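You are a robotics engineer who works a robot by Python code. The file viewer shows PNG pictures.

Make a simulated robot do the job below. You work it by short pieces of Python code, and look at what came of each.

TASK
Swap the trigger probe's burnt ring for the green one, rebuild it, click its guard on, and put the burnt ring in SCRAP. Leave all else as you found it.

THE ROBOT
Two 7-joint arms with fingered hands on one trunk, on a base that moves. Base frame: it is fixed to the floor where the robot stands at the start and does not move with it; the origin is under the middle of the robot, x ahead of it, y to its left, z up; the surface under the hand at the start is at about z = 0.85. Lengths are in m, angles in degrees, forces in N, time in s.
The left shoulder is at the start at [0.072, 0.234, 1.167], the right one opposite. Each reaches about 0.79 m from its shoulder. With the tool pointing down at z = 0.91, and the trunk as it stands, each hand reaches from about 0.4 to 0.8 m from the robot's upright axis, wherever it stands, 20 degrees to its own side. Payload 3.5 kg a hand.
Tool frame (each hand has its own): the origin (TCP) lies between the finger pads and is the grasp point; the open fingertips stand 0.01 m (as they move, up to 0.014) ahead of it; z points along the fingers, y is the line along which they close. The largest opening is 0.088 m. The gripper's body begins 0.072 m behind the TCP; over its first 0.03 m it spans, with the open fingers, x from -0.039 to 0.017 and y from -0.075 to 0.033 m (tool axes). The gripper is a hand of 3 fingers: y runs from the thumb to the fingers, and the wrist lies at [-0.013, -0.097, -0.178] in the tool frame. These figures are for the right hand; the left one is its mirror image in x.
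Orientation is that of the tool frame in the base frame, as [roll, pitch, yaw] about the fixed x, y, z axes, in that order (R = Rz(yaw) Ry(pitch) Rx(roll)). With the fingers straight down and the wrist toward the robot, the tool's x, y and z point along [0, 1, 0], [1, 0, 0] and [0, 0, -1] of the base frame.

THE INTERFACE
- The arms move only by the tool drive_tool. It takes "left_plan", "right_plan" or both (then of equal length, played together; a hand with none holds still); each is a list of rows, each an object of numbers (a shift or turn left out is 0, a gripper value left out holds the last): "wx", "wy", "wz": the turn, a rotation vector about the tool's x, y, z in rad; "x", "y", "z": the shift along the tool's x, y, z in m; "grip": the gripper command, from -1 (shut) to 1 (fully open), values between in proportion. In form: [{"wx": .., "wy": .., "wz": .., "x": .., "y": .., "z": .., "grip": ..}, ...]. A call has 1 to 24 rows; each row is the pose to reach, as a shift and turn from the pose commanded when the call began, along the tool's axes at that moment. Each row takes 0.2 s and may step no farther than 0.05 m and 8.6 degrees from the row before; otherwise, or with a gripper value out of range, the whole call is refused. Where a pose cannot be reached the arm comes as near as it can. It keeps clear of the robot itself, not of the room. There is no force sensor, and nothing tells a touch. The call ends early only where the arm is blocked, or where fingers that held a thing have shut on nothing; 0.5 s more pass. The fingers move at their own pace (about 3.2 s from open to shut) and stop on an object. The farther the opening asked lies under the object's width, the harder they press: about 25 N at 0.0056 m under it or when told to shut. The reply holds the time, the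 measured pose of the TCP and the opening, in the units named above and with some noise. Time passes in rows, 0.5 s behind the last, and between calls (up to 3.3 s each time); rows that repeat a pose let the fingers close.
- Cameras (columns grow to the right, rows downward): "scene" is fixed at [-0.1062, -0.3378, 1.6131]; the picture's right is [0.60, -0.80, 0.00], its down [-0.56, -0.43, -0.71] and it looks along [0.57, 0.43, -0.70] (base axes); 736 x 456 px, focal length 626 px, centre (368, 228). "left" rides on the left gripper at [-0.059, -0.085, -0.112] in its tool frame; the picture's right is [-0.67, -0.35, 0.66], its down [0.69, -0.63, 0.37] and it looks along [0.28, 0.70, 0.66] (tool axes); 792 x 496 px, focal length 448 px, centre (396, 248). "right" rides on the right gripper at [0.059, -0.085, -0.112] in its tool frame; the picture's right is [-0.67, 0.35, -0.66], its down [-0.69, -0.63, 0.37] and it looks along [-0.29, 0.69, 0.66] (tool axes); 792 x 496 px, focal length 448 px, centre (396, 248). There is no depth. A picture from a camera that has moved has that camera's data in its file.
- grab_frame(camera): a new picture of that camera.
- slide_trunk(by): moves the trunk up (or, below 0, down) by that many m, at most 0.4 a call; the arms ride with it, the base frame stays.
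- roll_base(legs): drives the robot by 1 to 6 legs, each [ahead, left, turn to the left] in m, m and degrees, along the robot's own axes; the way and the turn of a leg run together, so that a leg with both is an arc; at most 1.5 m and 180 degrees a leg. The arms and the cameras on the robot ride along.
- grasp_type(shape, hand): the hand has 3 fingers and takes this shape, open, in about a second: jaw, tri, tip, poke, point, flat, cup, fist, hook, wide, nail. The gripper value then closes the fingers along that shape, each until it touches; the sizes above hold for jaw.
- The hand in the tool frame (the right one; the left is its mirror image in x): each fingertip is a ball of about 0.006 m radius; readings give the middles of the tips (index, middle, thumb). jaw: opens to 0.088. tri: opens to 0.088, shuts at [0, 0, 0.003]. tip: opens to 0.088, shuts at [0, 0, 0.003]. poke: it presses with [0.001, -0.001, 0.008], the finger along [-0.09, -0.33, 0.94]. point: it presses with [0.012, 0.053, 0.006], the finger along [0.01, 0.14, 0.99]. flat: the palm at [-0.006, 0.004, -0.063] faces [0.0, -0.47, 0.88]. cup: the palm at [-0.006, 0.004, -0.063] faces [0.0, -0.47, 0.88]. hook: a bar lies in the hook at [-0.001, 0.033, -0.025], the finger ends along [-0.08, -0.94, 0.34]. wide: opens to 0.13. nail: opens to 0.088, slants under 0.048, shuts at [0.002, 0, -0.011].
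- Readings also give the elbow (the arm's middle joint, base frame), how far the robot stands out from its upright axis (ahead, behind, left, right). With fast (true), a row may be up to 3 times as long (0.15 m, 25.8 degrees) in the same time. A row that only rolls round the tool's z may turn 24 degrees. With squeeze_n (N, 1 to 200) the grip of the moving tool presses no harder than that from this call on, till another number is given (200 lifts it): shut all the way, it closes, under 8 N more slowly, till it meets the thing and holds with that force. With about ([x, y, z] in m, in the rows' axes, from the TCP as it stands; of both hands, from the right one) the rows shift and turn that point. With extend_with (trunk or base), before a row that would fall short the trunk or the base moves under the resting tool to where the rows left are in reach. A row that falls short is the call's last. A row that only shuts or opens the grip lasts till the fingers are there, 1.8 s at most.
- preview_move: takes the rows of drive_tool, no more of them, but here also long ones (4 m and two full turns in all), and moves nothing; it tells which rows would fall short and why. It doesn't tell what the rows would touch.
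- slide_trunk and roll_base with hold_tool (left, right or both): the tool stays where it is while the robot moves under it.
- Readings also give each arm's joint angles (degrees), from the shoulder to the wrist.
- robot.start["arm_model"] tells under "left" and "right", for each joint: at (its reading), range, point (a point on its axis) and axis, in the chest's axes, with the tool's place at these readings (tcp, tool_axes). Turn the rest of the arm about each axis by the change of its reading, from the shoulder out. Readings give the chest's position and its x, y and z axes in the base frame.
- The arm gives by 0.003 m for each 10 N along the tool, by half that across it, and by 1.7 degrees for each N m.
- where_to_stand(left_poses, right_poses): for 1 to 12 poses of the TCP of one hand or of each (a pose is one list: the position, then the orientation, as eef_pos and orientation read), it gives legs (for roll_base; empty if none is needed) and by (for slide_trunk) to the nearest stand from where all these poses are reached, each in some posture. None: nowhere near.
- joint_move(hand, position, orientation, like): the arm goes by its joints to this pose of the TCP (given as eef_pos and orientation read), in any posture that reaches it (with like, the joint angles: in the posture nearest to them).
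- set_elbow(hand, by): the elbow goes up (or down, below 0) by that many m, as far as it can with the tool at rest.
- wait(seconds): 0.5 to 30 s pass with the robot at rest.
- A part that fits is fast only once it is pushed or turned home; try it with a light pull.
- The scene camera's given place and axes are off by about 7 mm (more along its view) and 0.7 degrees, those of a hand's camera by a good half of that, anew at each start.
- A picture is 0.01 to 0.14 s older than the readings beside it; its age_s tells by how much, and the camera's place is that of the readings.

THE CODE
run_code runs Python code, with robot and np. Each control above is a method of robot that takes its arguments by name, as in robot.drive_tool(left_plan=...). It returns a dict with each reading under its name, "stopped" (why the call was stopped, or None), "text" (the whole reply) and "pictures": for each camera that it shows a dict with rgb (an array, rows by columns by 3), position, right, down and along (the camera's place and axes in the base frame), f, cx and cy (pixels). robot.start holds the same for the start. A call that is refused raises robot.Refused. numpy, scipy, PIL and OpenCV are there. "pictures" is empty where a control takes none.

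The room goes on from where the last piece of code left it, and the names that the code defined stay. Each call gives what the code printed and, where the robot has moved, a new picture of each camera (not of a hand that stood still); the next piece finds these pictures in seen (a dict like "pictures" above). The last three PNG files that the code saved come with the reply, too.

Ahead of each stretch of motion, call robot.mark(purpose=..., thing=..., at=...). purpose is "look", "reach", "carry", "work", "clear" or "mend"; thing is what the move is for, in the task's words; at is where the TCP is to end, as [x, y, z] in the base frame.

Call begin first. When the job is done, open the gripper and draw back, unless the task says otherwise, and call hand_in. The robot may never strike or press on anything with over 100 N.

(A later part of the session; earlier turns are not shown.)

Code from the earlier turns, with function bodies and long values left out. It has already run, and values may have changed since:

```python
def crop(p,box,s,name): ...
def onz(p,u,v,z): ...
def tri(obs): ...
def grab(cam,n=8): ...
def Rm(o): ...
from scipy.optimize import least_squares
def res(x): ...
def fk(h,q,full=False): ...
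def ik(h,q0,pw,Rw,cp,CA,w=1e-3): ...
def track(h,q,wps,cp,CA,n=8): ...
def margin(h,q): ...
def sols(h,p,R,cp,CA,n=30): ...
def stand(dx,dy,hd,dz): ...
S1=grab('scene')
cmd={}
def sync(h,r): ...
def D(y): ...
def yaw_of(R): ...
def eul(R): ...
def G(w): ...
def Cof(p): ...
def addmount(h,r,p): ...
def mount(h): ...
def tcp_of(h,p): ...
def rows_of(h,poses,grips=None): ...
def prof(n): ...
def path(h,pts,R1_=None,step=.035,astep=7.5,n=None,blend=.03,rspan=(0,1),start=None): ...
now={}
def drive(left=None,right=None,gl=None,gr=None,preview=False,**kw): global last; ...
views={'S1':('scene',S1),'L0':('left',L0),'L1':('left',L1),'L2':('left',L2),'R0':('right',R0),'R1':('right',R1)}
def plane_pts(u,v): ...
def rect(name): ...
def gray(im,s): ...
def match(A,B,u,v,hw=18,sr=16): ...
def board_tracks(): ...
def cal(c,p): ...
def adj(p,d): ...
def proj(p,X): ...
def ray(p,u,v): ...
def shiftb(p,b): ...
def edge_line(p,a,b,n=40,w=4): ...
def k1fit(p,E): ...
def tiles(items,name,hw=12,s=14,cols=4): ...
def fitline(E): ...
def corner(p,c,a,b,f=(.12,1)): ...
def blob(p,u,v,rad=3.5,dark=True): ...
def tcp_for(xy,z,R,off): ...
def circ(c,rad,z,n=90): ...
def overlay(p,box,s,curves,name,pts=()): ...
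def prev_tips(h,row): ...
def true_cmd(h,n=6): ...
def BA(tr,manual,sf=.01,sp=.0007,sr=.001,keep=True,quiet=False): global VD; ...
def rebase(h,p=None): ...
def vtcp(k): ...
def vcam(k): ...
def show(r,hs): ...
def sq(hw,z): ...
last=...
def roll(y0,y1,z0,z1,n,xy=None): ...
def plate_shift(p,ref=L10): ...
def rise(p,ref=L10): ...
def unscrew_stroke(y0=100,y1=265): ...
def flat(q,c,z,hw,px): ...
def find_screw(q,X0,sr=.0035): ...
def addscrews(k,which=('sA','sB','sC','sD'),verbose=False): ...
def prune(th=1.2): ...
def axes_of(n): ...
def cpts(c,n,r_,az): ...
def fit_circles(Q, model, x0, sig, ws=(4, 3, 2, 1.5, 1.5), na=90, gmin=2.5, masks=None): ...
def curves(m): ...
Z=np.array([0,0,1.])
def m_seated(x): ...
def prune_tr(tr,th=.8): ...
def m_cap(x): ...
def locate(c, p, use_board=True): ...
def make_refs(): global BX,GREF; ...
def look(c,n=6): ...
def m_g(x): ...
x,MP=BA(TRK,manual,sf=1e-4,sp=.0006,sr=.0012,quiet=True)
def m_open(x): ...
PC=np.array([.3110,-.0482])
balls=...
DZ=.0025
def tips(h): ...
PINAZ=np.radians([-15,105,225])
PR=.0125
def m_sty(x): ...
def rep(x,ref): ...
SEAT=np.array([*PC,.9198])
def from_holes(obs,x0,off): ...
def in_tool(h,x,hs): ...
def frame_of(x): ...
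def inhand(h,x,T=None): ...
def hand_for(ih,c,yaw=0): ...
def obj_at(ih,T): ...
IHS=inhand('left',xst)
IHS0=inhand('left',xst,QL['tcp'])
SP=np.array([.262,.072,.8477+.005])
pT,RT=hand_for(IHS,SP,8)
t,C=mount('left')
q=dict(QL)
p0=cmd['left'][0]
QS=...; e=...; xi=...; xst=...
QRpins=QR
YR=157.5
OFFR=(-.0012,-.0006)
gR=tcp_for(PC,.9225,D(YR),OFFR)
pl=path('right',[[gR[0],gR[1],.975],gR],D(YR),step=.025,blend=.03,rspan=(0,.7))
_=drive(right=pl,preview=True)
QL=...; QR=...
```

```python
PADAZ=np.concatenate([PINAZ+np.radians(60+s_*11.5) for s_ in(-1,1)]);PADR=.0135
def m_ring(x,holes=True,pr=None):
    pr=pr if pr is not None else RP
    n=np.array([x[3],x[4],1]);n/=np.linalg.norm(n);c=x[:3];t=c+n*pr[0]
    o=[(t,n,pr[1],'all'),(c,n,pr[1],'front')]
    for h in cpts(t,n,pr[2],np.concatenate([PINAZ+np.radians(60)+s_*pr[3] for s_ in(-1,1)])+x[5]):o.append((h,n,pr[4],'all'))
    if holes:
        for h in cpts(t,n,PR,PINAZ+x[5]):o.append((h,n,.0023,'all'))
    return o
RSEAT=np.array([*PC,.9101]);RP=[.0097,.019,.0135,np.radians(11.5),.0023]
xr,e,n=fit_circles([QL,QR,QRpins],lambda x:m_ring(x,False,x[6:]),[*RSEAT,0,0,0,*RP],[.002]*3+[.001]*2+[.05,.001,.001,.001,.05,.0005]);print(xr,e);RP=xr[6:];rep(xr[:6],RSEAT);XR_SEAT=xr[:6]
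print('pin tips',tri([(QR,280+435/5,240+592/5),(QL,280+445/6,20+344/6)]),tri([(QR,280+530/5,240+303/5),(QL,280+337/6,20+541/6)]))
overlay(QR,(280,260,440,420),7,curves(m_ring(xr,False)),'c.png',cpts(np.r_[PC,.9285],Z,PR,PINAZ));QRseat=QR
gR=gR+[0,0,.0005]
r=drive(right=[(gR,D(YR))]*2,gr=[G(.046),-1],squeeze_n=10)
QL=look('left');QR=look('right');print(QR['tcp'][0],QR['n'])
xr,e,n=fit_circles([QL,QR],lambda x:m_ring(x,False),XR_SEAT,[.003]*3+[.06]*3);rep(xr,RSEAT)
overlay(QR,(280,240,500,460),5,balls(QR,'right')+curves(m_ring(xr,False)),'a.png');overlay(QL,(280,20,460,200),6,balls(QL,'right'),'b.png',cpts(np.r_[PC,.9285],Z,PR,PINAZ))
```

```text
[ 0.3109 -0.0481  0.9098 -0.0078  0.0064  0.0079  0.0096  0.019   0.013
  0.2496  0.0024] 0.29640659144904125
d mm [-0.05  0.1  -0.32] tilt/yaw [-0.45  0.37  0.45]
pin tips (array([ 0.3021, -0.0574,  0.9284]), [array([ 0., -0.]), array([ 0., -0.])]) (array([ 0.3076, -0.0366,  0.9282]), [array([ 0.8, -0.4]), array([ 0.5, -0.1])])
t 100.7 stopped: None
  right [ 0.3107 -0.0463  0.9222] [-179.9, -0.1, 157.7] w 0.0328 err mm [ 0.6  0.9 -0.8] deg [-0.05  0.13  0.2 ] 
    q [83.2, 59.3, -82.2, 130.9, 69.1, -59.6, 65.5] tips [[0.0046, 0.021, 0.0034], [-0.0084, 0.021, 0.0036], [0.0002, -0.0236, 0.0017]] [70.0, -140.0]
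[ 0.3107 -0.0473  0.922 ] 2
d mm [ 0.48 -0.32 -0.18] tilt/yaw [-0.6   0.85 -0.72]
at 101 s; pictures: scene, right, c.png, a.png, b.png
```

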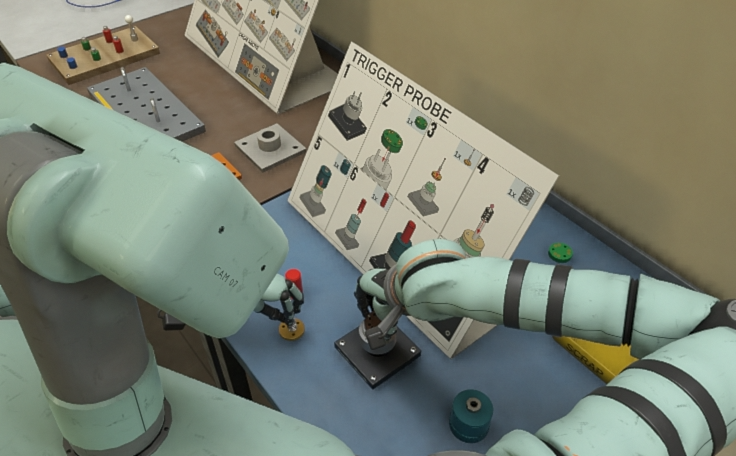

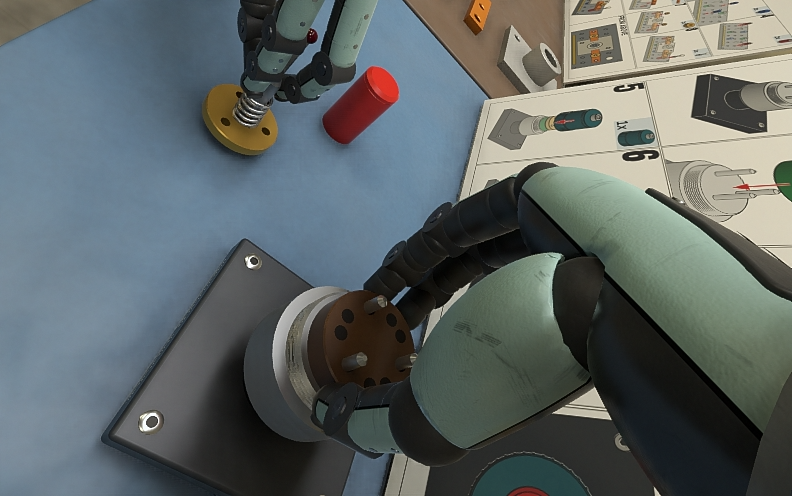

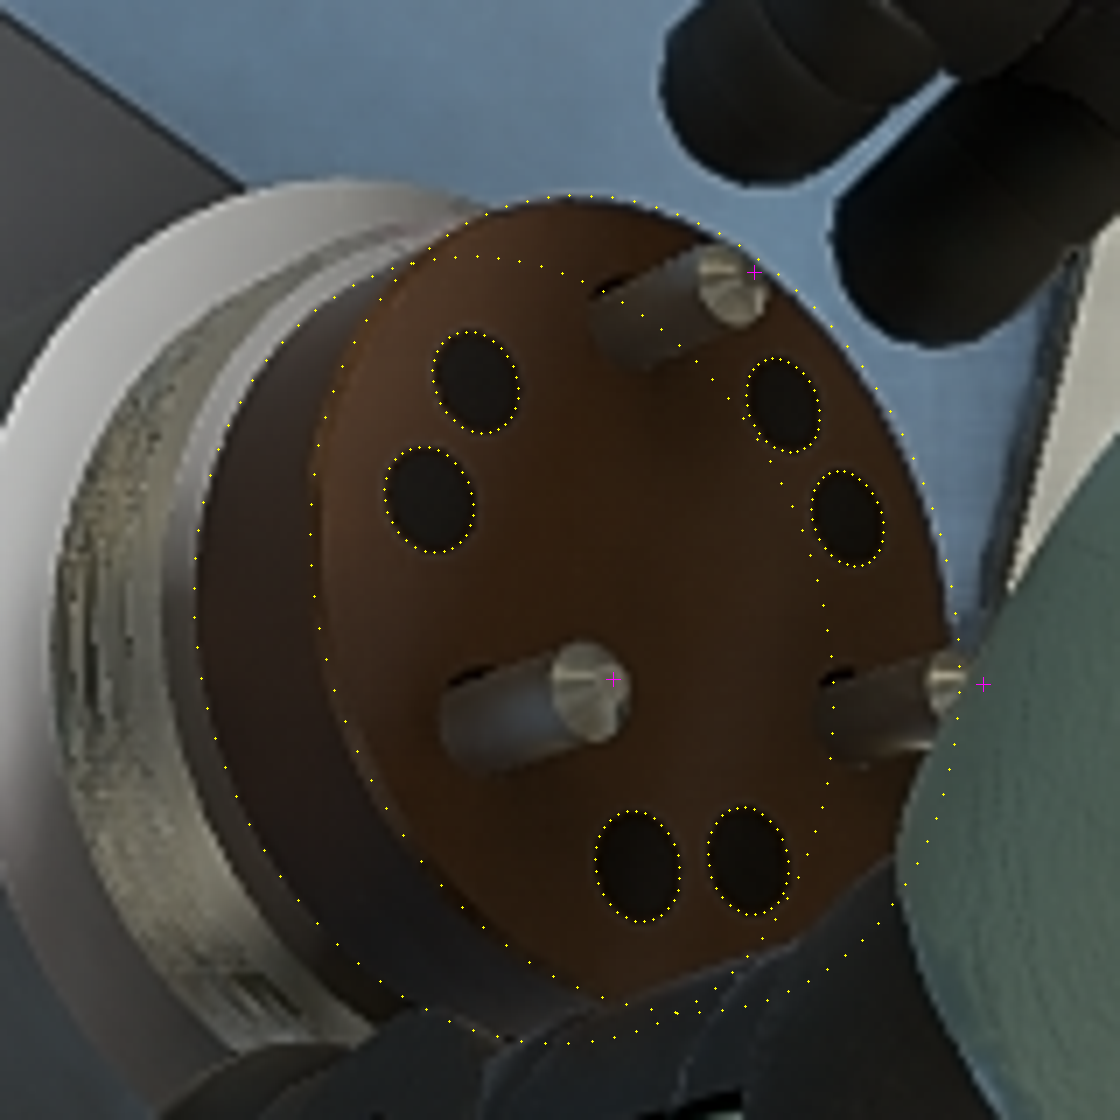

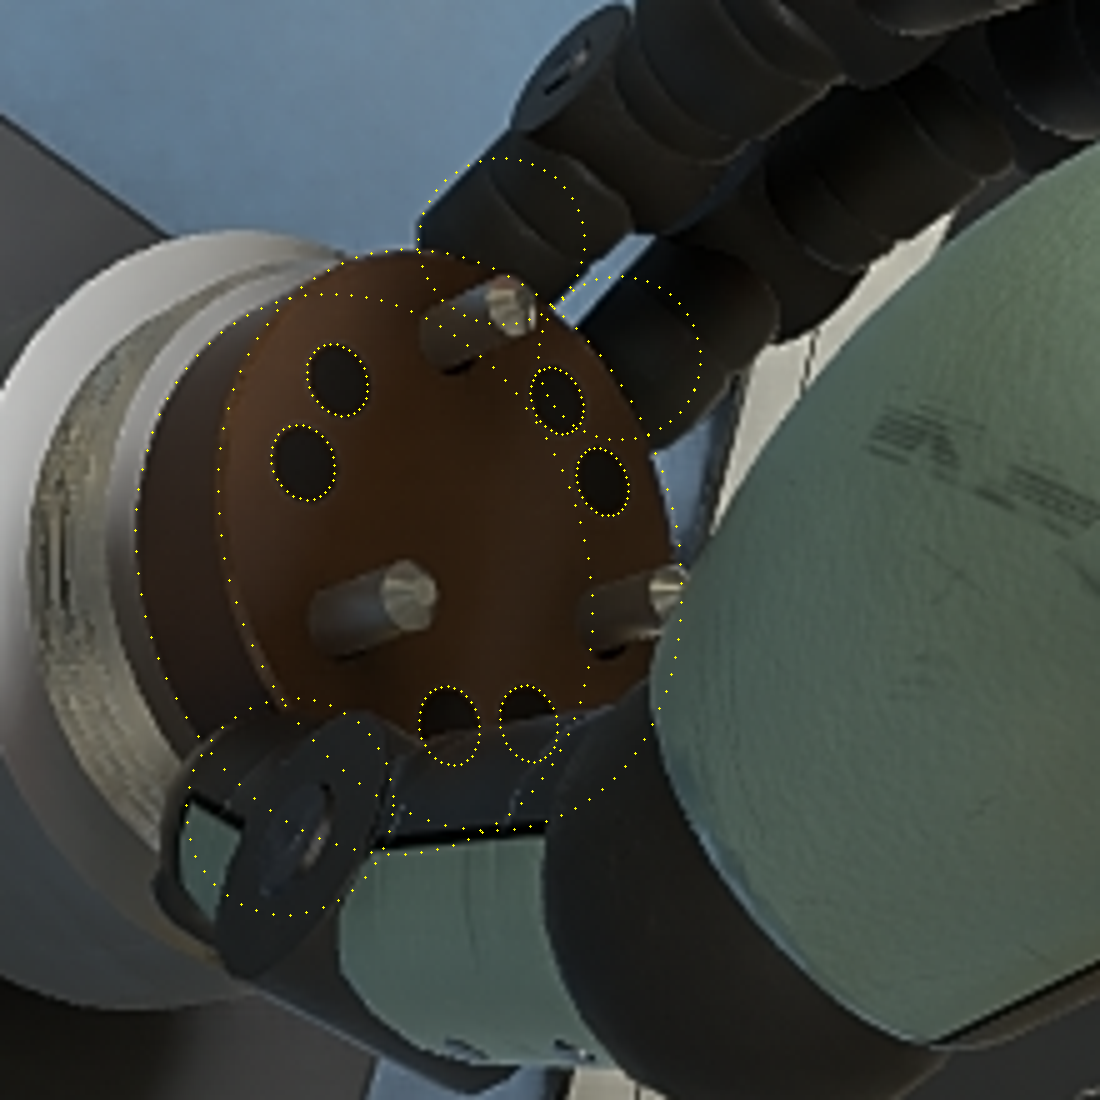

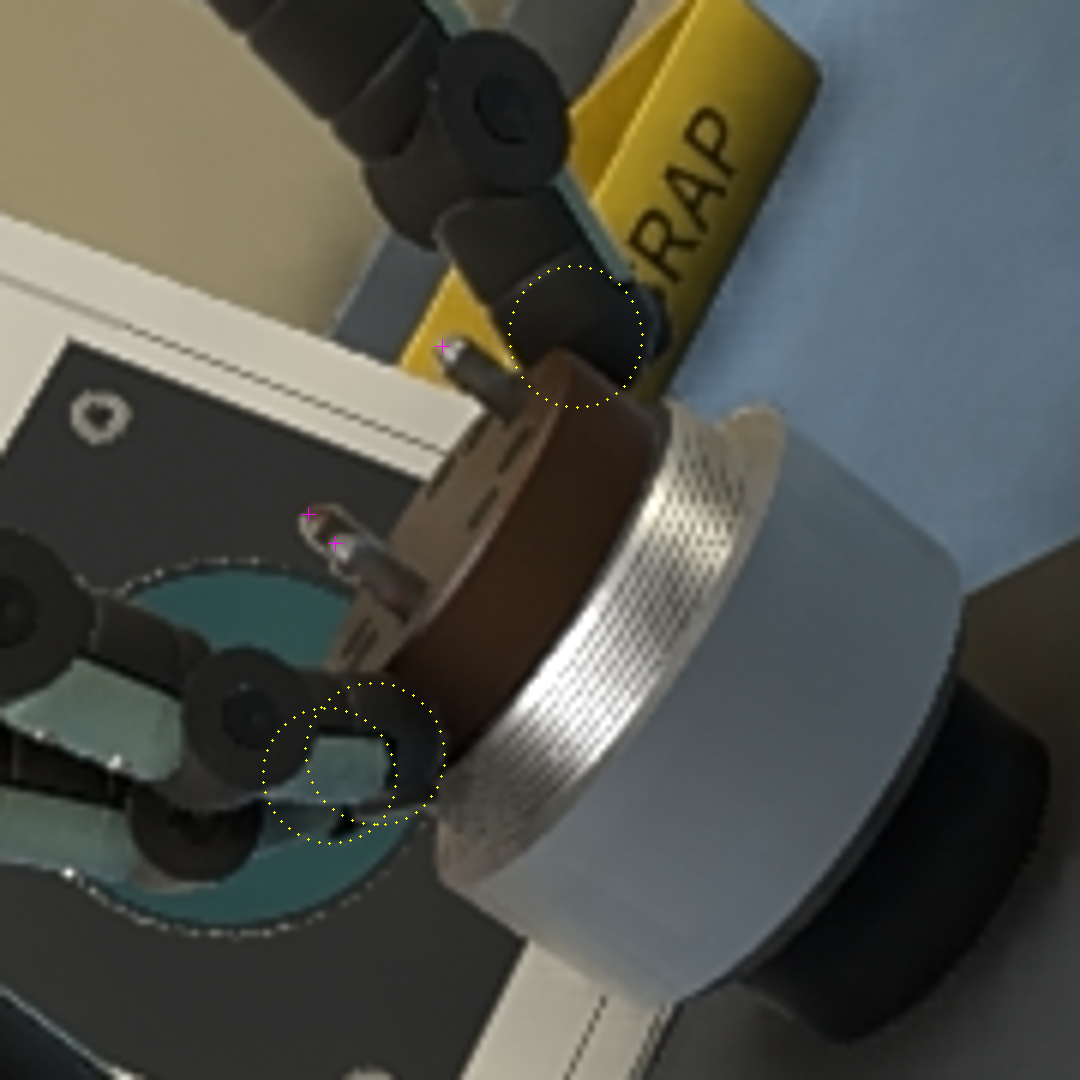

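```python
S=cal('scene',S1)
bc=[tri([(S,520+462/6,220+445/6),(vcam('R0'),220,309)])[0],tri([(S,520+867/6,220+750/6),(vcam('R0'),298,413)])[0],tri([(S,520+217/6,220+632/6),(vcam('R0'),113,378)])[0]];print(bc)
BIN=(bc[1]+bc[2])/2;print(BIN)
robot.mark(purpose='carry',thing='burnt ring',at=[BIN[0],BIN[1],.864])
d=D(YR)[:,1]*.0004
r=drive(right=[(gR+d+[0,0,z],D(YR)) for z in(.002,.005,.009,.013,.018,.024,.028)])
QL=look('left');QR=look('right');print(QR['tcp'][0],QR['n'])
xr,e,n=fit_circles([QL,QR],m_ring,XR_SEAT+[0,0,.028,0,0,0],[.003]*3+[.1]*3,ws=(6,4,3,2,1.5));rep(xr,RSEAT);print(e,in_tool('right',xr,[0,.005]))
overlay(QR,(260,240,500,460),5,curves(m_ring(xr)),'a.png');overlay(QL,(240,0,460,200),5,curves(m_ring(xr)),'b.png',cpts(np.r_[PC,.9285],Z,PR,PINAZ))
```

```text
[array([ 0.573 , -0.2633,  0.8788]), array([ 0.5461, -0.3746,  0.8757]), array([ 0.4837, -0.2387,  0.8786])]
[ 0.5149 -0.3067  0.8771]
t 102.6 stopped: None
  right [ 0.3105 -0.0458  0.95  ] [-179.9, -0.1, 157.7] w 0.0319 err mm [ 0.2  1.  -1. ] deg [-0.05  0.13  0.2 ] 
    q [87.4, 60.8, -80.8, 131.9, 75.2, -60.6, 65.0] tips [[0.0046, 0.021, 0.0034], [-0.0084, 0.021, 0.0036], [-0.0005, -0.0228, 0.0022]] [70.0, -120.0]
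[ 0.3107 -0.0462  0.9509] 3
d mm [ 0.39  0.43 29.28] tilt/yaw [ 0.09  0.58 -1.18]
0.347708000169387 [array([-1.6, -1.5,  8.1]), array([-1.6, -1.4,  3.1])]
at 103 s; pictures: scene, right, a.png, b.png
```

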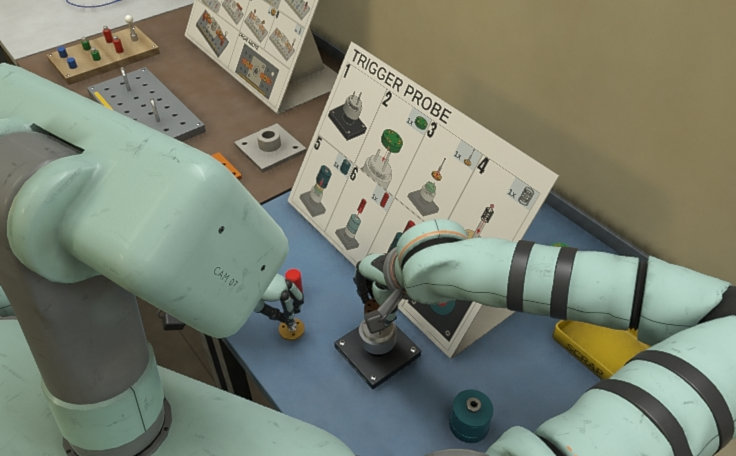

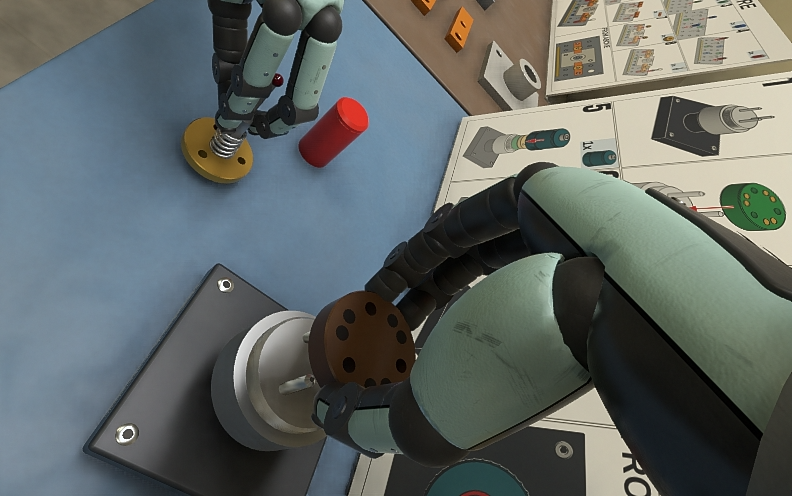

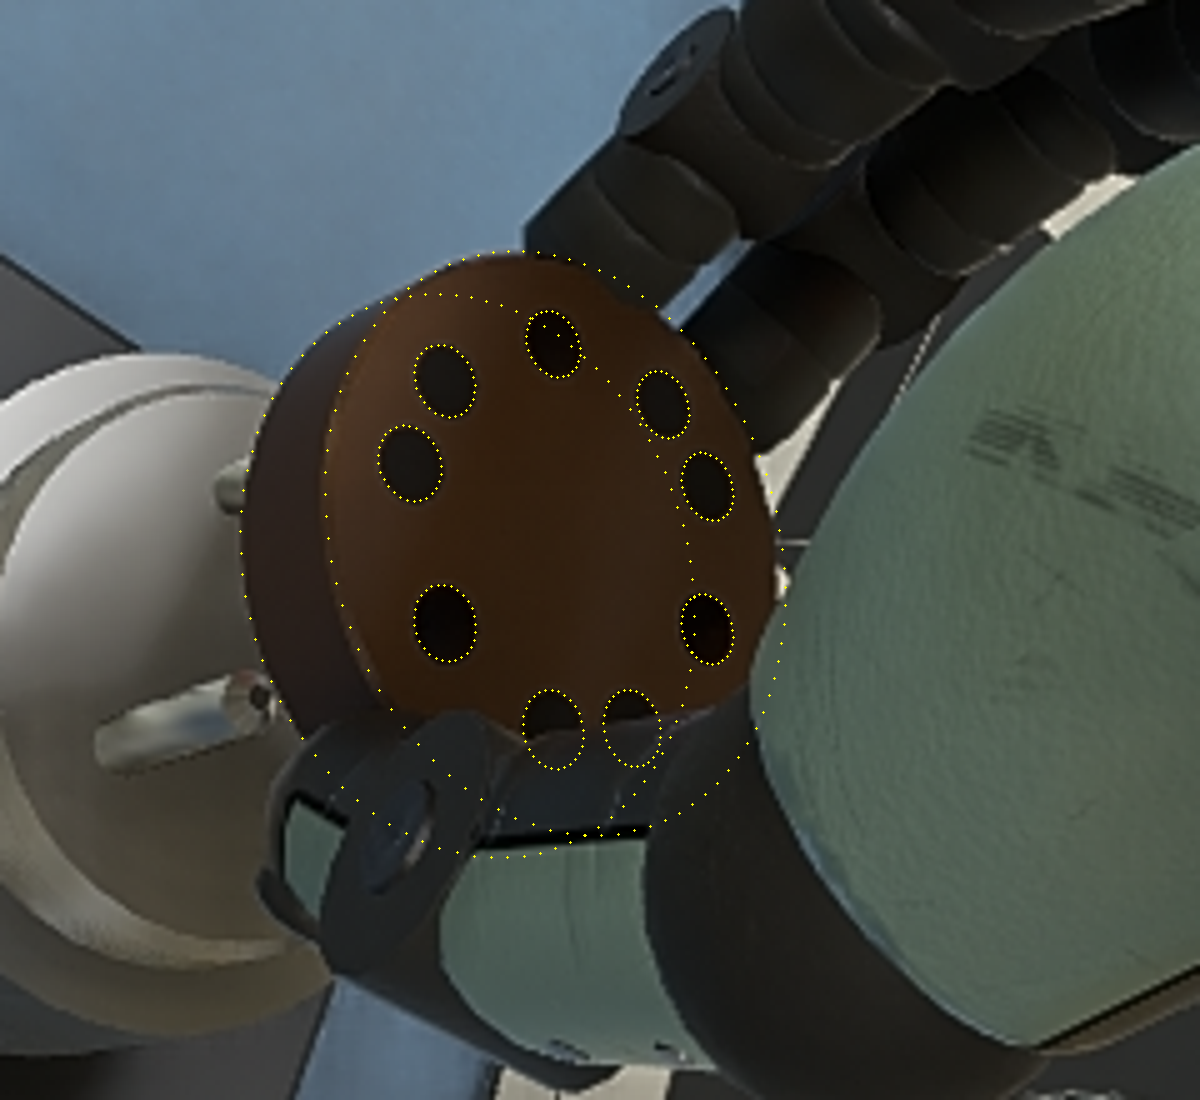

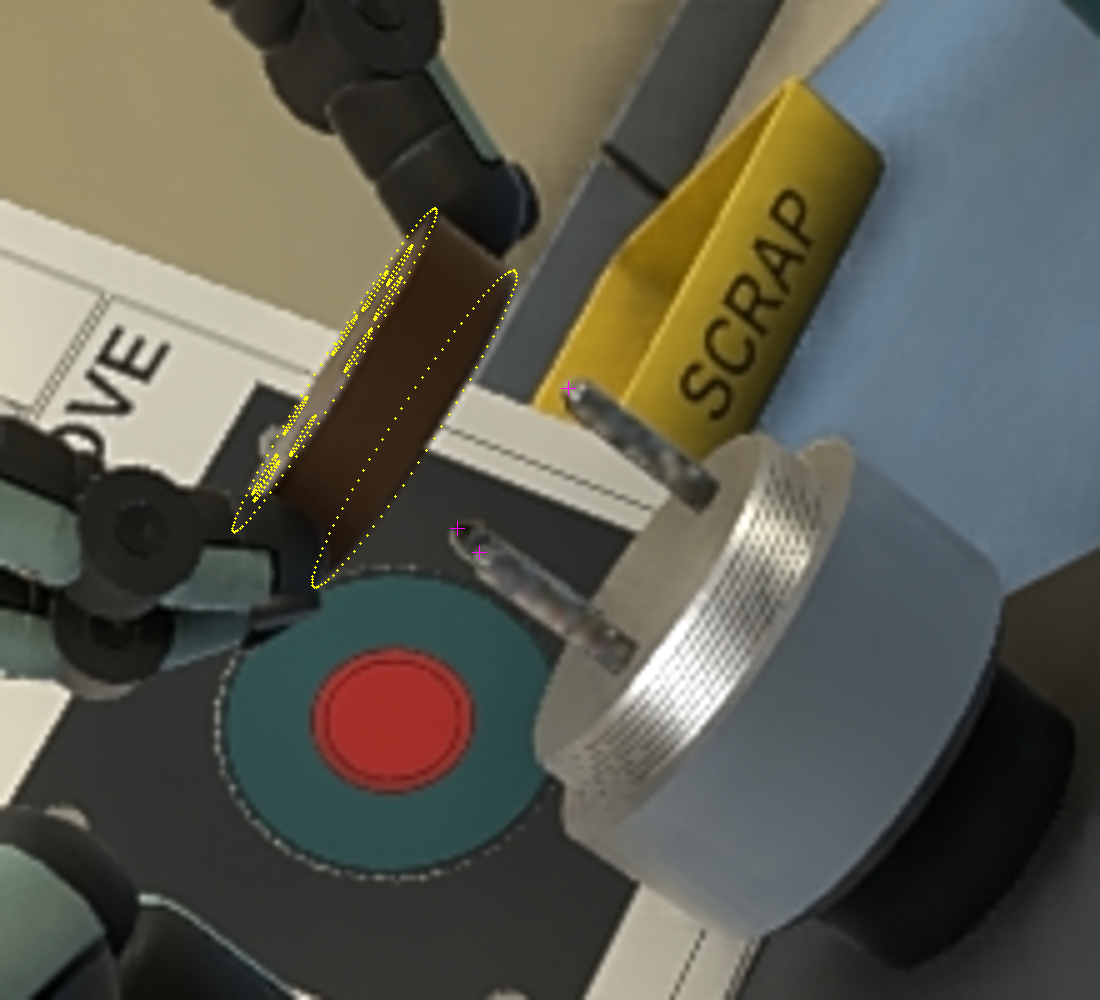

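```python
QRhover=QR;XRhover=xr
from scipy.spatial import cKDTree
BRc,BLc,TLc,FT=MP['BR'],MP['BL'],MP['TL'],MP['foot'];TRc=TLc+BRc-BLc
g=np.linspace(0,1,60);BP=[BRc+a*(BLc-BRc)+b*(TRc-BRc) for a in g for b in g]+[BRc+a*(FT-BRc)+b*(TRc-BRc) for a in g for b in g if a+b<=1]+[FT+a*(BLc-BRc)+b*(TRc-FT) for a in g for b in g]
BT=cKDTree(np.array(BP))
HS=np.array([[0,.035,0,.013],[0,-.035,0,.012],[-.003,.03,-.04,.025],[0,-.04,-.05,.02],[-.01,-.02,-.09,.04],[-.013,-.06,-.14,.045],[-.013,-.097,-.178,.055],[.063,-.093,-.12,.028]])
def clear(h,pl):
    H_=HS*[-1 if h=='left' else 1,1,1,1]
    return np.round([min(BT.query(p+H_[:,:3]@R.T)[0]-H_[:,3]) for p,R in pl],3)
BPs=np.array([BIN[0],BIN[1]+.004,.8625])
pl=path('right',[[.305,-.10,.965],[.35,-.235,.965],BPs+[0,0,.07],BPs+[0,0,.004]],D(165),blend=.05)+[(BPs,D(165))]
print(clear('right',pl));_=drive(right=pl,preview=True)
if 'every row' in _['text'] and clear('right',pl).min()>.02:
    r=drive(right=pl)
    QR=look('right');QS=look('scene')
```

```text
[0.095 0.094 0.084 0.069 0.056 0.051 0.051 0.049 0.053 0.057 0.061 0.065
 0.064 0.064 0.064]
every row is in reach
right fingertips at the last pose, as now bent (base frame): [[0.515, -0.281, 0.859], [0.529, -0.285, 0.859], [0.509, -0.325, 0.86]]
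t 105.9 stopped: None
  right [ 0.516  -0.3048  0.8644] [179.9, -0.1, 164.8] w 0.032 err mm [ 1.1 -2.1  1.9] deg [ 0.12  0.07 -0.2 ] 
    q [65.1, 77.9, -76.6, 81.9, 142.8, -51.2, -49.7] tips [[0.0046, 0.021, 0.0034], [-0.0097, 0.0208, 0.0031], [-0.0006, -0.0231, 0.0023]] [20.0, -210.0]
at 106 s; pictures: scene, right
```

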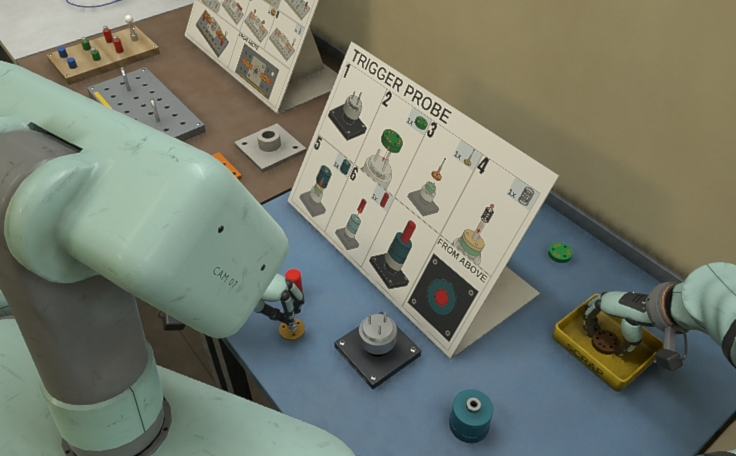

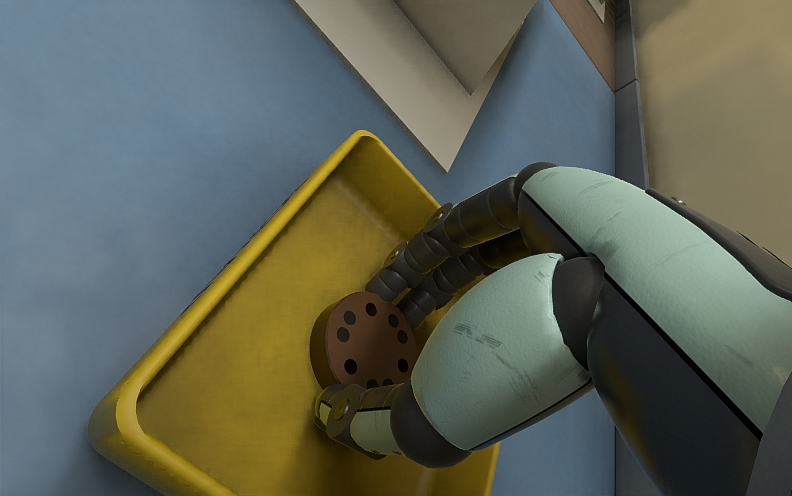

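```python
GC=(MP['h0']+MP['h1']+MP['h2'])/3;print(GC)
YG=165;OFFR=(-.0015,-.0013)
gG=tcp_for(GC[:2],.880,D(YG),OFFR)
pl=[cmd['right']]+path('right',[BPs+[0,0,.06],gG+[0,0,.042],gG],D(YG),blend=.03,step=.03)
print(clear('right',pl));_=drive(right=pl+[(gG-[0,0,.021],D(YG))],preview=True)
if 'every row' in _['text'] and clear('right',pl).min()>.015:
    robot.mark(purpose='clear',thing='burnt ring',at=list(BPs))
    r=drive(right=pl[:1],gr=G(.054))
    robot.mark(purpose='reach',thing='green ring',at=[gG[0],gG[1],.860])
    r=drive(right=pl[1:])
    QR=look('right');QS=look('scene');QL=look('left')
    xg0,e,n=fit_circles([QR],m_ring,[GC[0],GC[1],.8477,0,0,np.radians(7.5)],[.005,.005,.003,.001,.001,.1],ws=(8,6,4,3,2,1.5));print(xg0,np.degrees(xg0[5]),e,in_tool('right',xg0,[0]),tcp_of('right',QR['raw'])[0])
    overlay(QR,(240,260,460,460),5,curves(m_ring(xg0)),'a.png');crop(QL,(300,240,540,440),5,'b.png')
```

```text
[ 0.6427 -0.1782  0.8589]
[0.064 0.064 0.065 0.056 0.041 0.035 0.041 0.055 0.064 0.051 0.048 0.047]
right hand would fall short: row 12, 13 (row 12: the arm is stretched; short by 0.007 m and 0.0 degrees; the last pose is in reach with the trunk moved by -0.1 m; with extend_with the robot looks for a place from which the rows are in reach)
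right fingertips at the last pose, as now bent (base frame): [[0.642, -0.155, 0.856], [0.657, -0.159, 0.856], [0.636, -0.199, 0.857]]
at 106 s; pictures: scene
```

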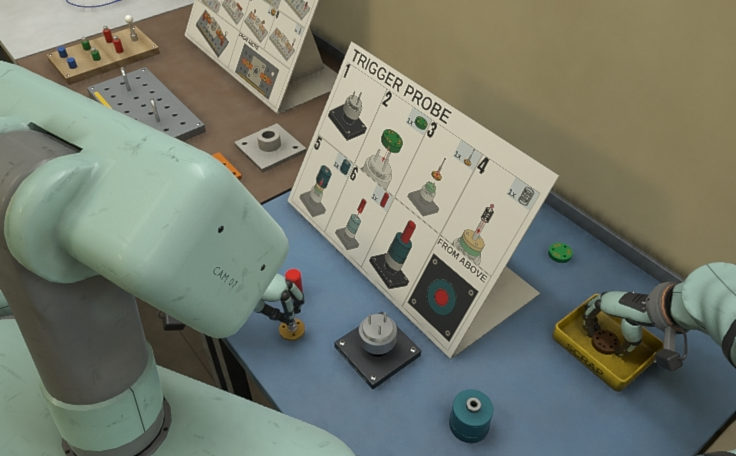

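```python
for yg,tl in[(158,0),(152,0),(146,0),(160,5),(155,3),(155,5),(165,7)]:
    Rg=D(yg)@Rm([0,-tl,0]);gG=tcp_for(GC[:2],.880,D(yg),OFFR)
    pl=path('right',[BPs+[0,0,.06],gG+[-.02,-.07,.045],gG+[0,0,.04],gG],Rg,blend=.03,step=.03)+[(gG-[0,0,.022],Rg)]
    t=robot.preview_move(right_plan=rows_of('right',pl))['text'].split('\n')[0]
    print(yg,tl,'wrist',gG+Rg@[-.013,-.097,-.178],clear('right',pl).min(),t)
```

```text
158 0 wrist [ 0.6175 -0.2712  1.058 ] 0.031 every row is in reach
152 0 wrist [ 0.6079 -0.2681  1.058 ] 0.02 every row is in reach
146 0 wrist [ 0.5987 -0.2639  1.058 ] 0.008 every row is in reach
160 5 wrist [ 0.6061 -0.2667  1.0585] 0.029 every row is in reach
155 3 wrist [ 0.6042 -0.2658  1.0584] 0.021 every row is in reach
155 5 wrist [ 0.5986 -0.2632  1.0585] 0.019 every row is in reach
165 7 wrist [ 0.608  -0.2679  1.0583] 0.036 every row is in reach
at 106 s; pictures: scene
```

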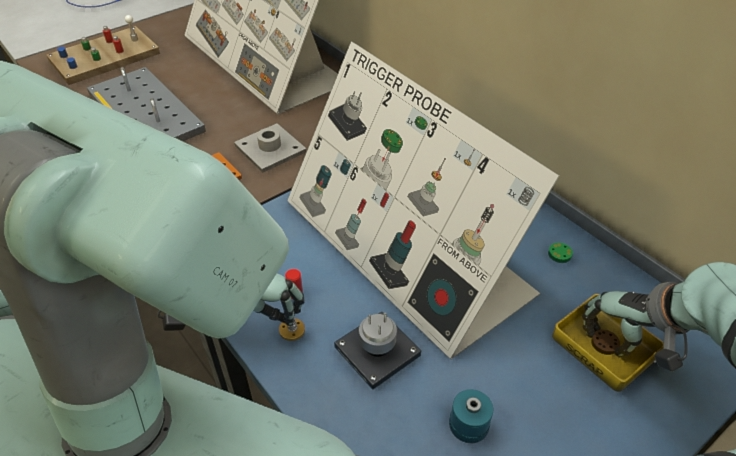

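```python
YG=155
gG=tcp_for(GC[:2],.880,D(YG),OFFR)
pl=path('right',[BPs+[0,0,.06],gG+[-.02,-.07,.045],gG+[0,0,.035],gG],D(YG),blend=.03,step=.03,rspan=(.2,.9))
print(clear('right',pl))
robot.mark(purpose='clear',thing='burnt ring',at=list(BPs))
r=drive(right=[cmd['right']],gr=G(.054))
robot.mark(purpose='reach',thing='green ring',at=[gG[0],gG[1],.860])
r=drive(right=pl)
QR=look('right');QS=look('scene');QL=look('left')
xg0,e,n=fit_circles([QR],m_ring,[GC[0],GC[1],.8477,0,0,np.radians(7.5)],[.005,.005,.003,.001,.001,.1],ws=(8,6,4,3,2,1.5));print(xg0,np.degrees(xg0[5]),e,in_tool('right',xg0,[0]),tcp_of('right',QR['raw'])[0])
overlay(QR,(240,260,460,460),5,curves(m_ring(xg0)),'a.png');crop(QL,(300,240,540,440),5,'b.png')
```

```text
[0.064 0.065 0.059 0.054 0.058 0.071 0.082 0.064 0.038 0.029 0.028]
t 108.0 stopped: None
  right [ 0.5152 -0.3029  0.8647] [-180.0, -0.1, 164.8] w 0.0401 err mm [ 0.3 -0.2  2.2] deg [ 0.03  0.1  -0.2 ] 
    q [65.2, 77.9, -76.7, 81.9, 142.6, -51.2, -49.5] tips [[0.0047, 0.0263, 0.0044], [-0.0096, 0.0299, 0.0029], [0.0007, -0.0235, 0.0018]] [20.0, -210.0]
t 110.7 stopped: None
  right [ 0.6414 -0.1763  0.8794] [180.0, 0.1, 155.0] w 0.0539 err mm [-0.5  0.1 -0.6] deg [-0.04 -0.09 -0.  ] 
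    q [79.7, 44.1, -76.5, 36.8, 140.4, -61.5, -38.8] tips [[0.0043, 0.033, 0.0029], [-0.0093, 0.0329, 0.0034], [0.0, -0.0335, 0.002]] [30.0, 0.0]
[ 0.6434 -0.1778  0.847  -0.0004  0.0006  0.1369] 7.843927087318333 0.22974747283527613 [array([-2.4, -0.5, 29.9])] [ 0.6419 -0.1761  0.8787]
at 111 s; pictures: scene, right, a.png, b.png
```

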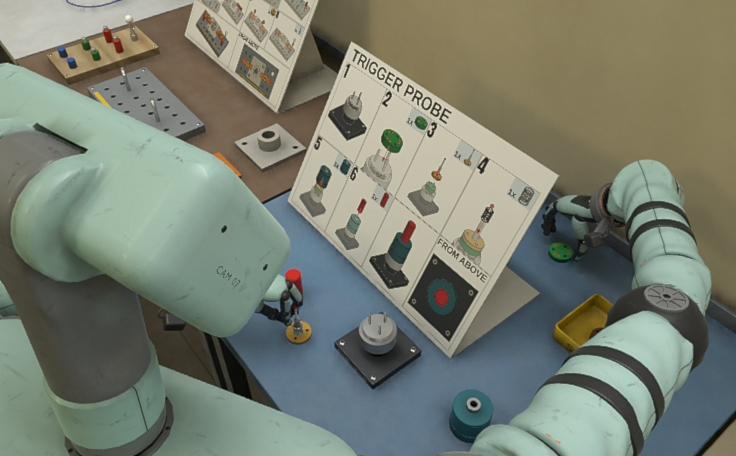

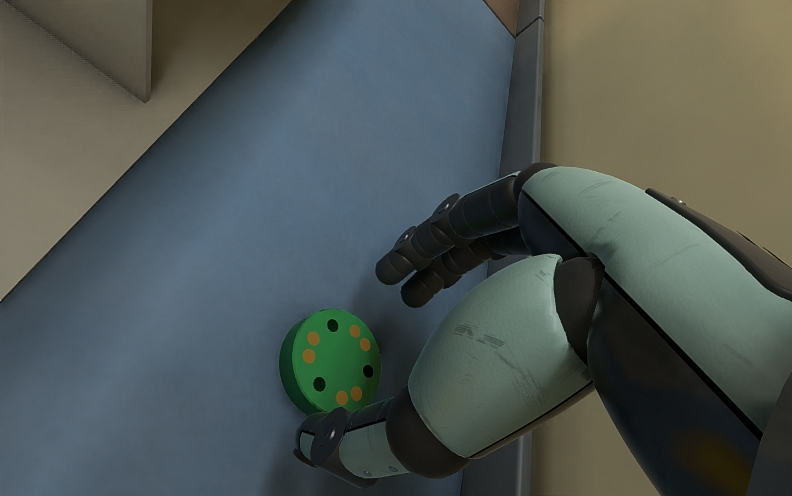

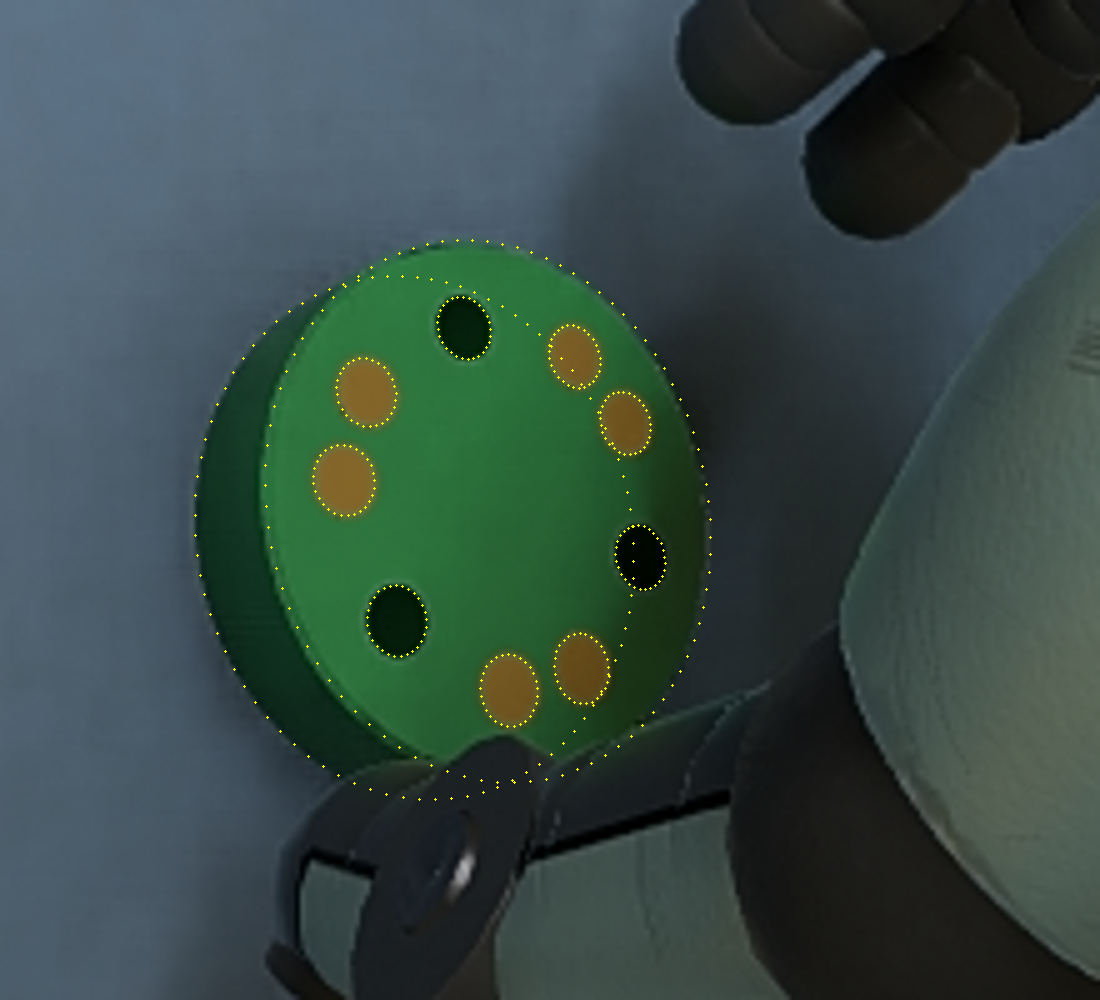

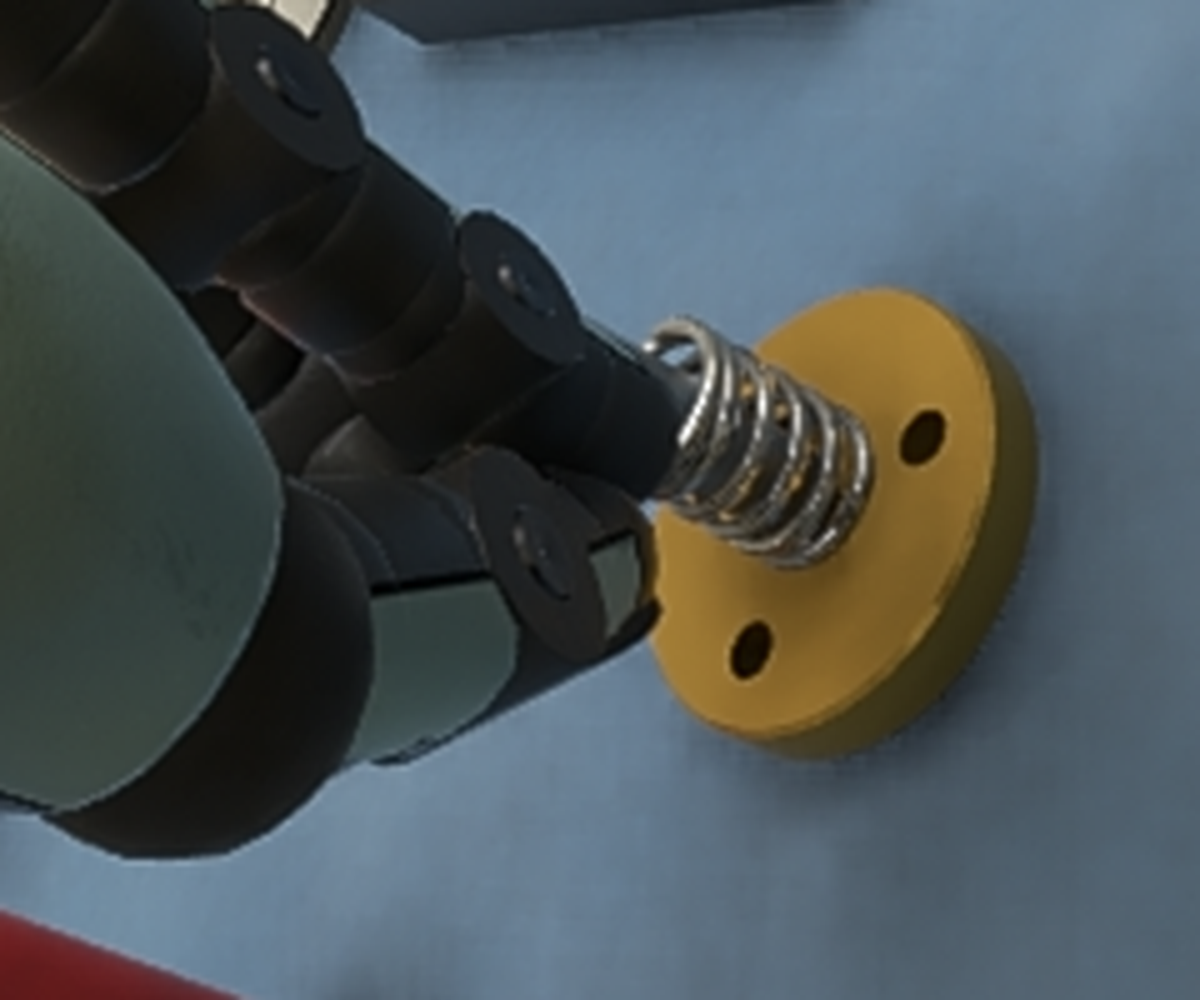

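```python
show(last,['left'])
h1=onz(QL,300+923/5,240+437/5,.853);h2=onz(QL,300+751/5,240+651/5,.853);print(h1,h2,np.linalg.norm(h1-h2))
m=(h1+h2)/2;t=(h2-h1)/np.linalg.norm(h2-h1);c=m+np.array([t[1],-t[0],0])*PR/2;az=np.arctan2(*(h2-c)[1::-1])-PINAZ[1]
xst,e,n=fit_circles([QL,QS],m_sty,[c[0],c[1],.8477,0,0,az],[.003]*3+[.06]*3,ws=(4,3,2,1.5));rep(xst,np.r_[SP[:2],.8477]);print(e,xst)
print(in_tool('left',xst,[0,.024,.031,.0357,.05,.066]))
overlay(QL,(300,240,540,440),5,curves(m_sty(xst)),'a.png',[xst[:3]+[0,0,z] for z in(.0357,.05,.066)]);crop(QS,(255,265,335,355),12,'b.png')
```

```text
t 110.7 stopped: None
  left [0.2562 0.075  0.8889] [163.6, -4.8, 37.1] w 0.0 err mm [-1.3  0.9  0.6] deg [ 0.07  0.28 -0.21] 
    q [26.4, 50.8, -34.2, 133.2, 72.5, -61.9, 9.7] tips [[-0.0052, 0.0005, 0.0035], [0.0093, 0.0012, 0.0031], [0.0011, -0.0074, 0.0004]] None
[0.2548 0.0581 0.853 ] [0.2699 0.0741 0.853 ] 0.021995890465224252
d mm [ 4.43 -9.67  0.58] tilt/yaw [ -2.43  -0.35 -27.4 ]
0.2846721342831109 [ 0.2664  0.0623  0.8483 -0.0424 -0.0061 -0.4781]
[array([-2.7,  4.9, 41.1]), array([-1.6, 11.2, 17.9]), array([-1.2, 13. , 11.2]), array([-1. , 14.2,  6.7]), array([-0.4, 18. , -7.1]), array([  0.4,  22.2, -22.5])]
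at 111 s; pictures: a.png, b.png
```

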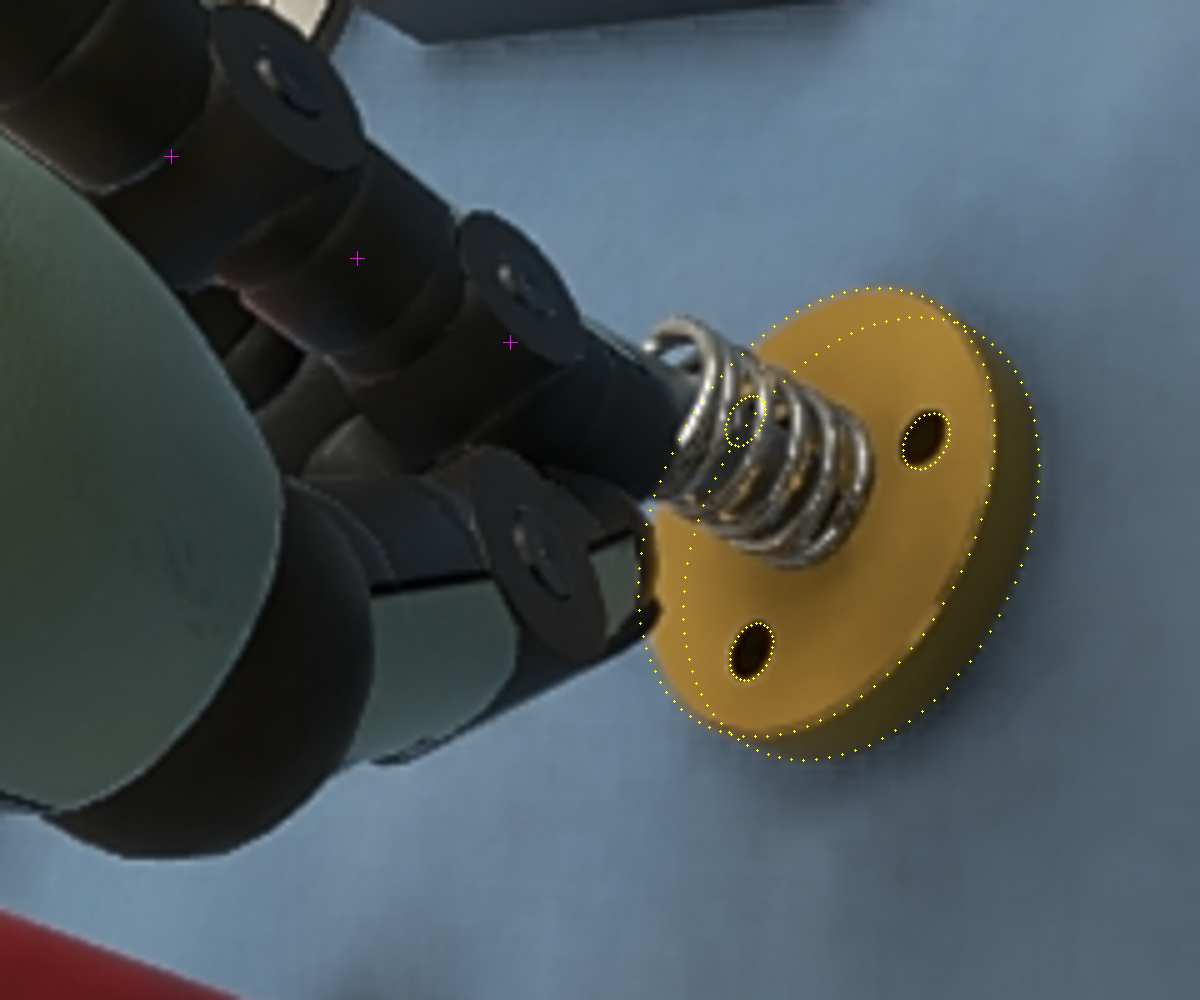

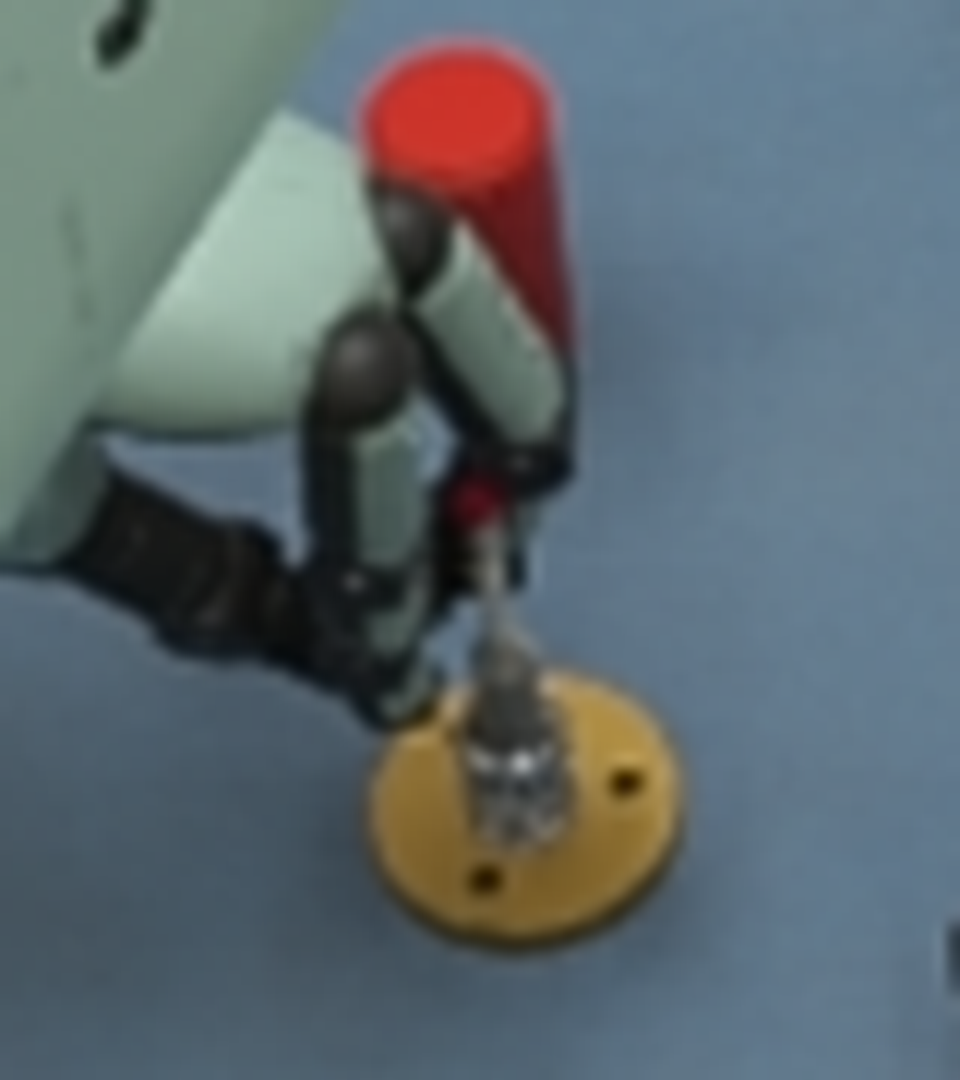

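```python
XST_T=xst.copy()
gG=tcp_for([.6432,-.1779],.860,D(YG),OFFR)
robot.mark(purpose='reach',thing='green ring',at=list(gG))
pl=[(gG+[0,0,z],D(YG)) for z in(.013,.006,.0015,0,0,0)]
r=drive(right=pl,gr=[None,None,G(.048),G(.048),G(.046),-1],squeeze_n=10)
QR=look('right')
xg1,e,n=fit_circles([QR],m_ring,xg0,[.003]*3+[.06]*3,ws=(6,4,3,2,1.5));rep(xg1,xg0[:3]);print(e,in_tool('right',xg1,[0]),tcp_of('right',QR['raw'])[0])
overlay(QR,(280,240,500,460),5,curves(m_ring(xg1))+balls(QR,'right'),'a.png')
```

```text
t 114.1 stopped: None
  right [ 0.6414 -0.175   0.8608] [180.0, 0.1, 155.0] w 0.032 err mm [-1.   1.1  0.8] deg [-0.04 -0.09 -0.  ] 
    q [78.0, 41.7, -75.3, 33.5, 140.1, -61.0, -41.4] tips [[0.0054, 0.0221, 0.0026], [-0.0083, 0.0219, 0.0029], [-0.0003, -0.0232, 0.002]] [30.0, 0.0]
d mm [1.15 0.57 1.09] tilt/yaw [-0.19  0.07  8.9 ]
0.2828153107959093 [array([-3.8, -0.7, 10.2])] [ 0.6422 -0.1764  0.8603]
at 114 s; pictures: scene, right, a.png
```

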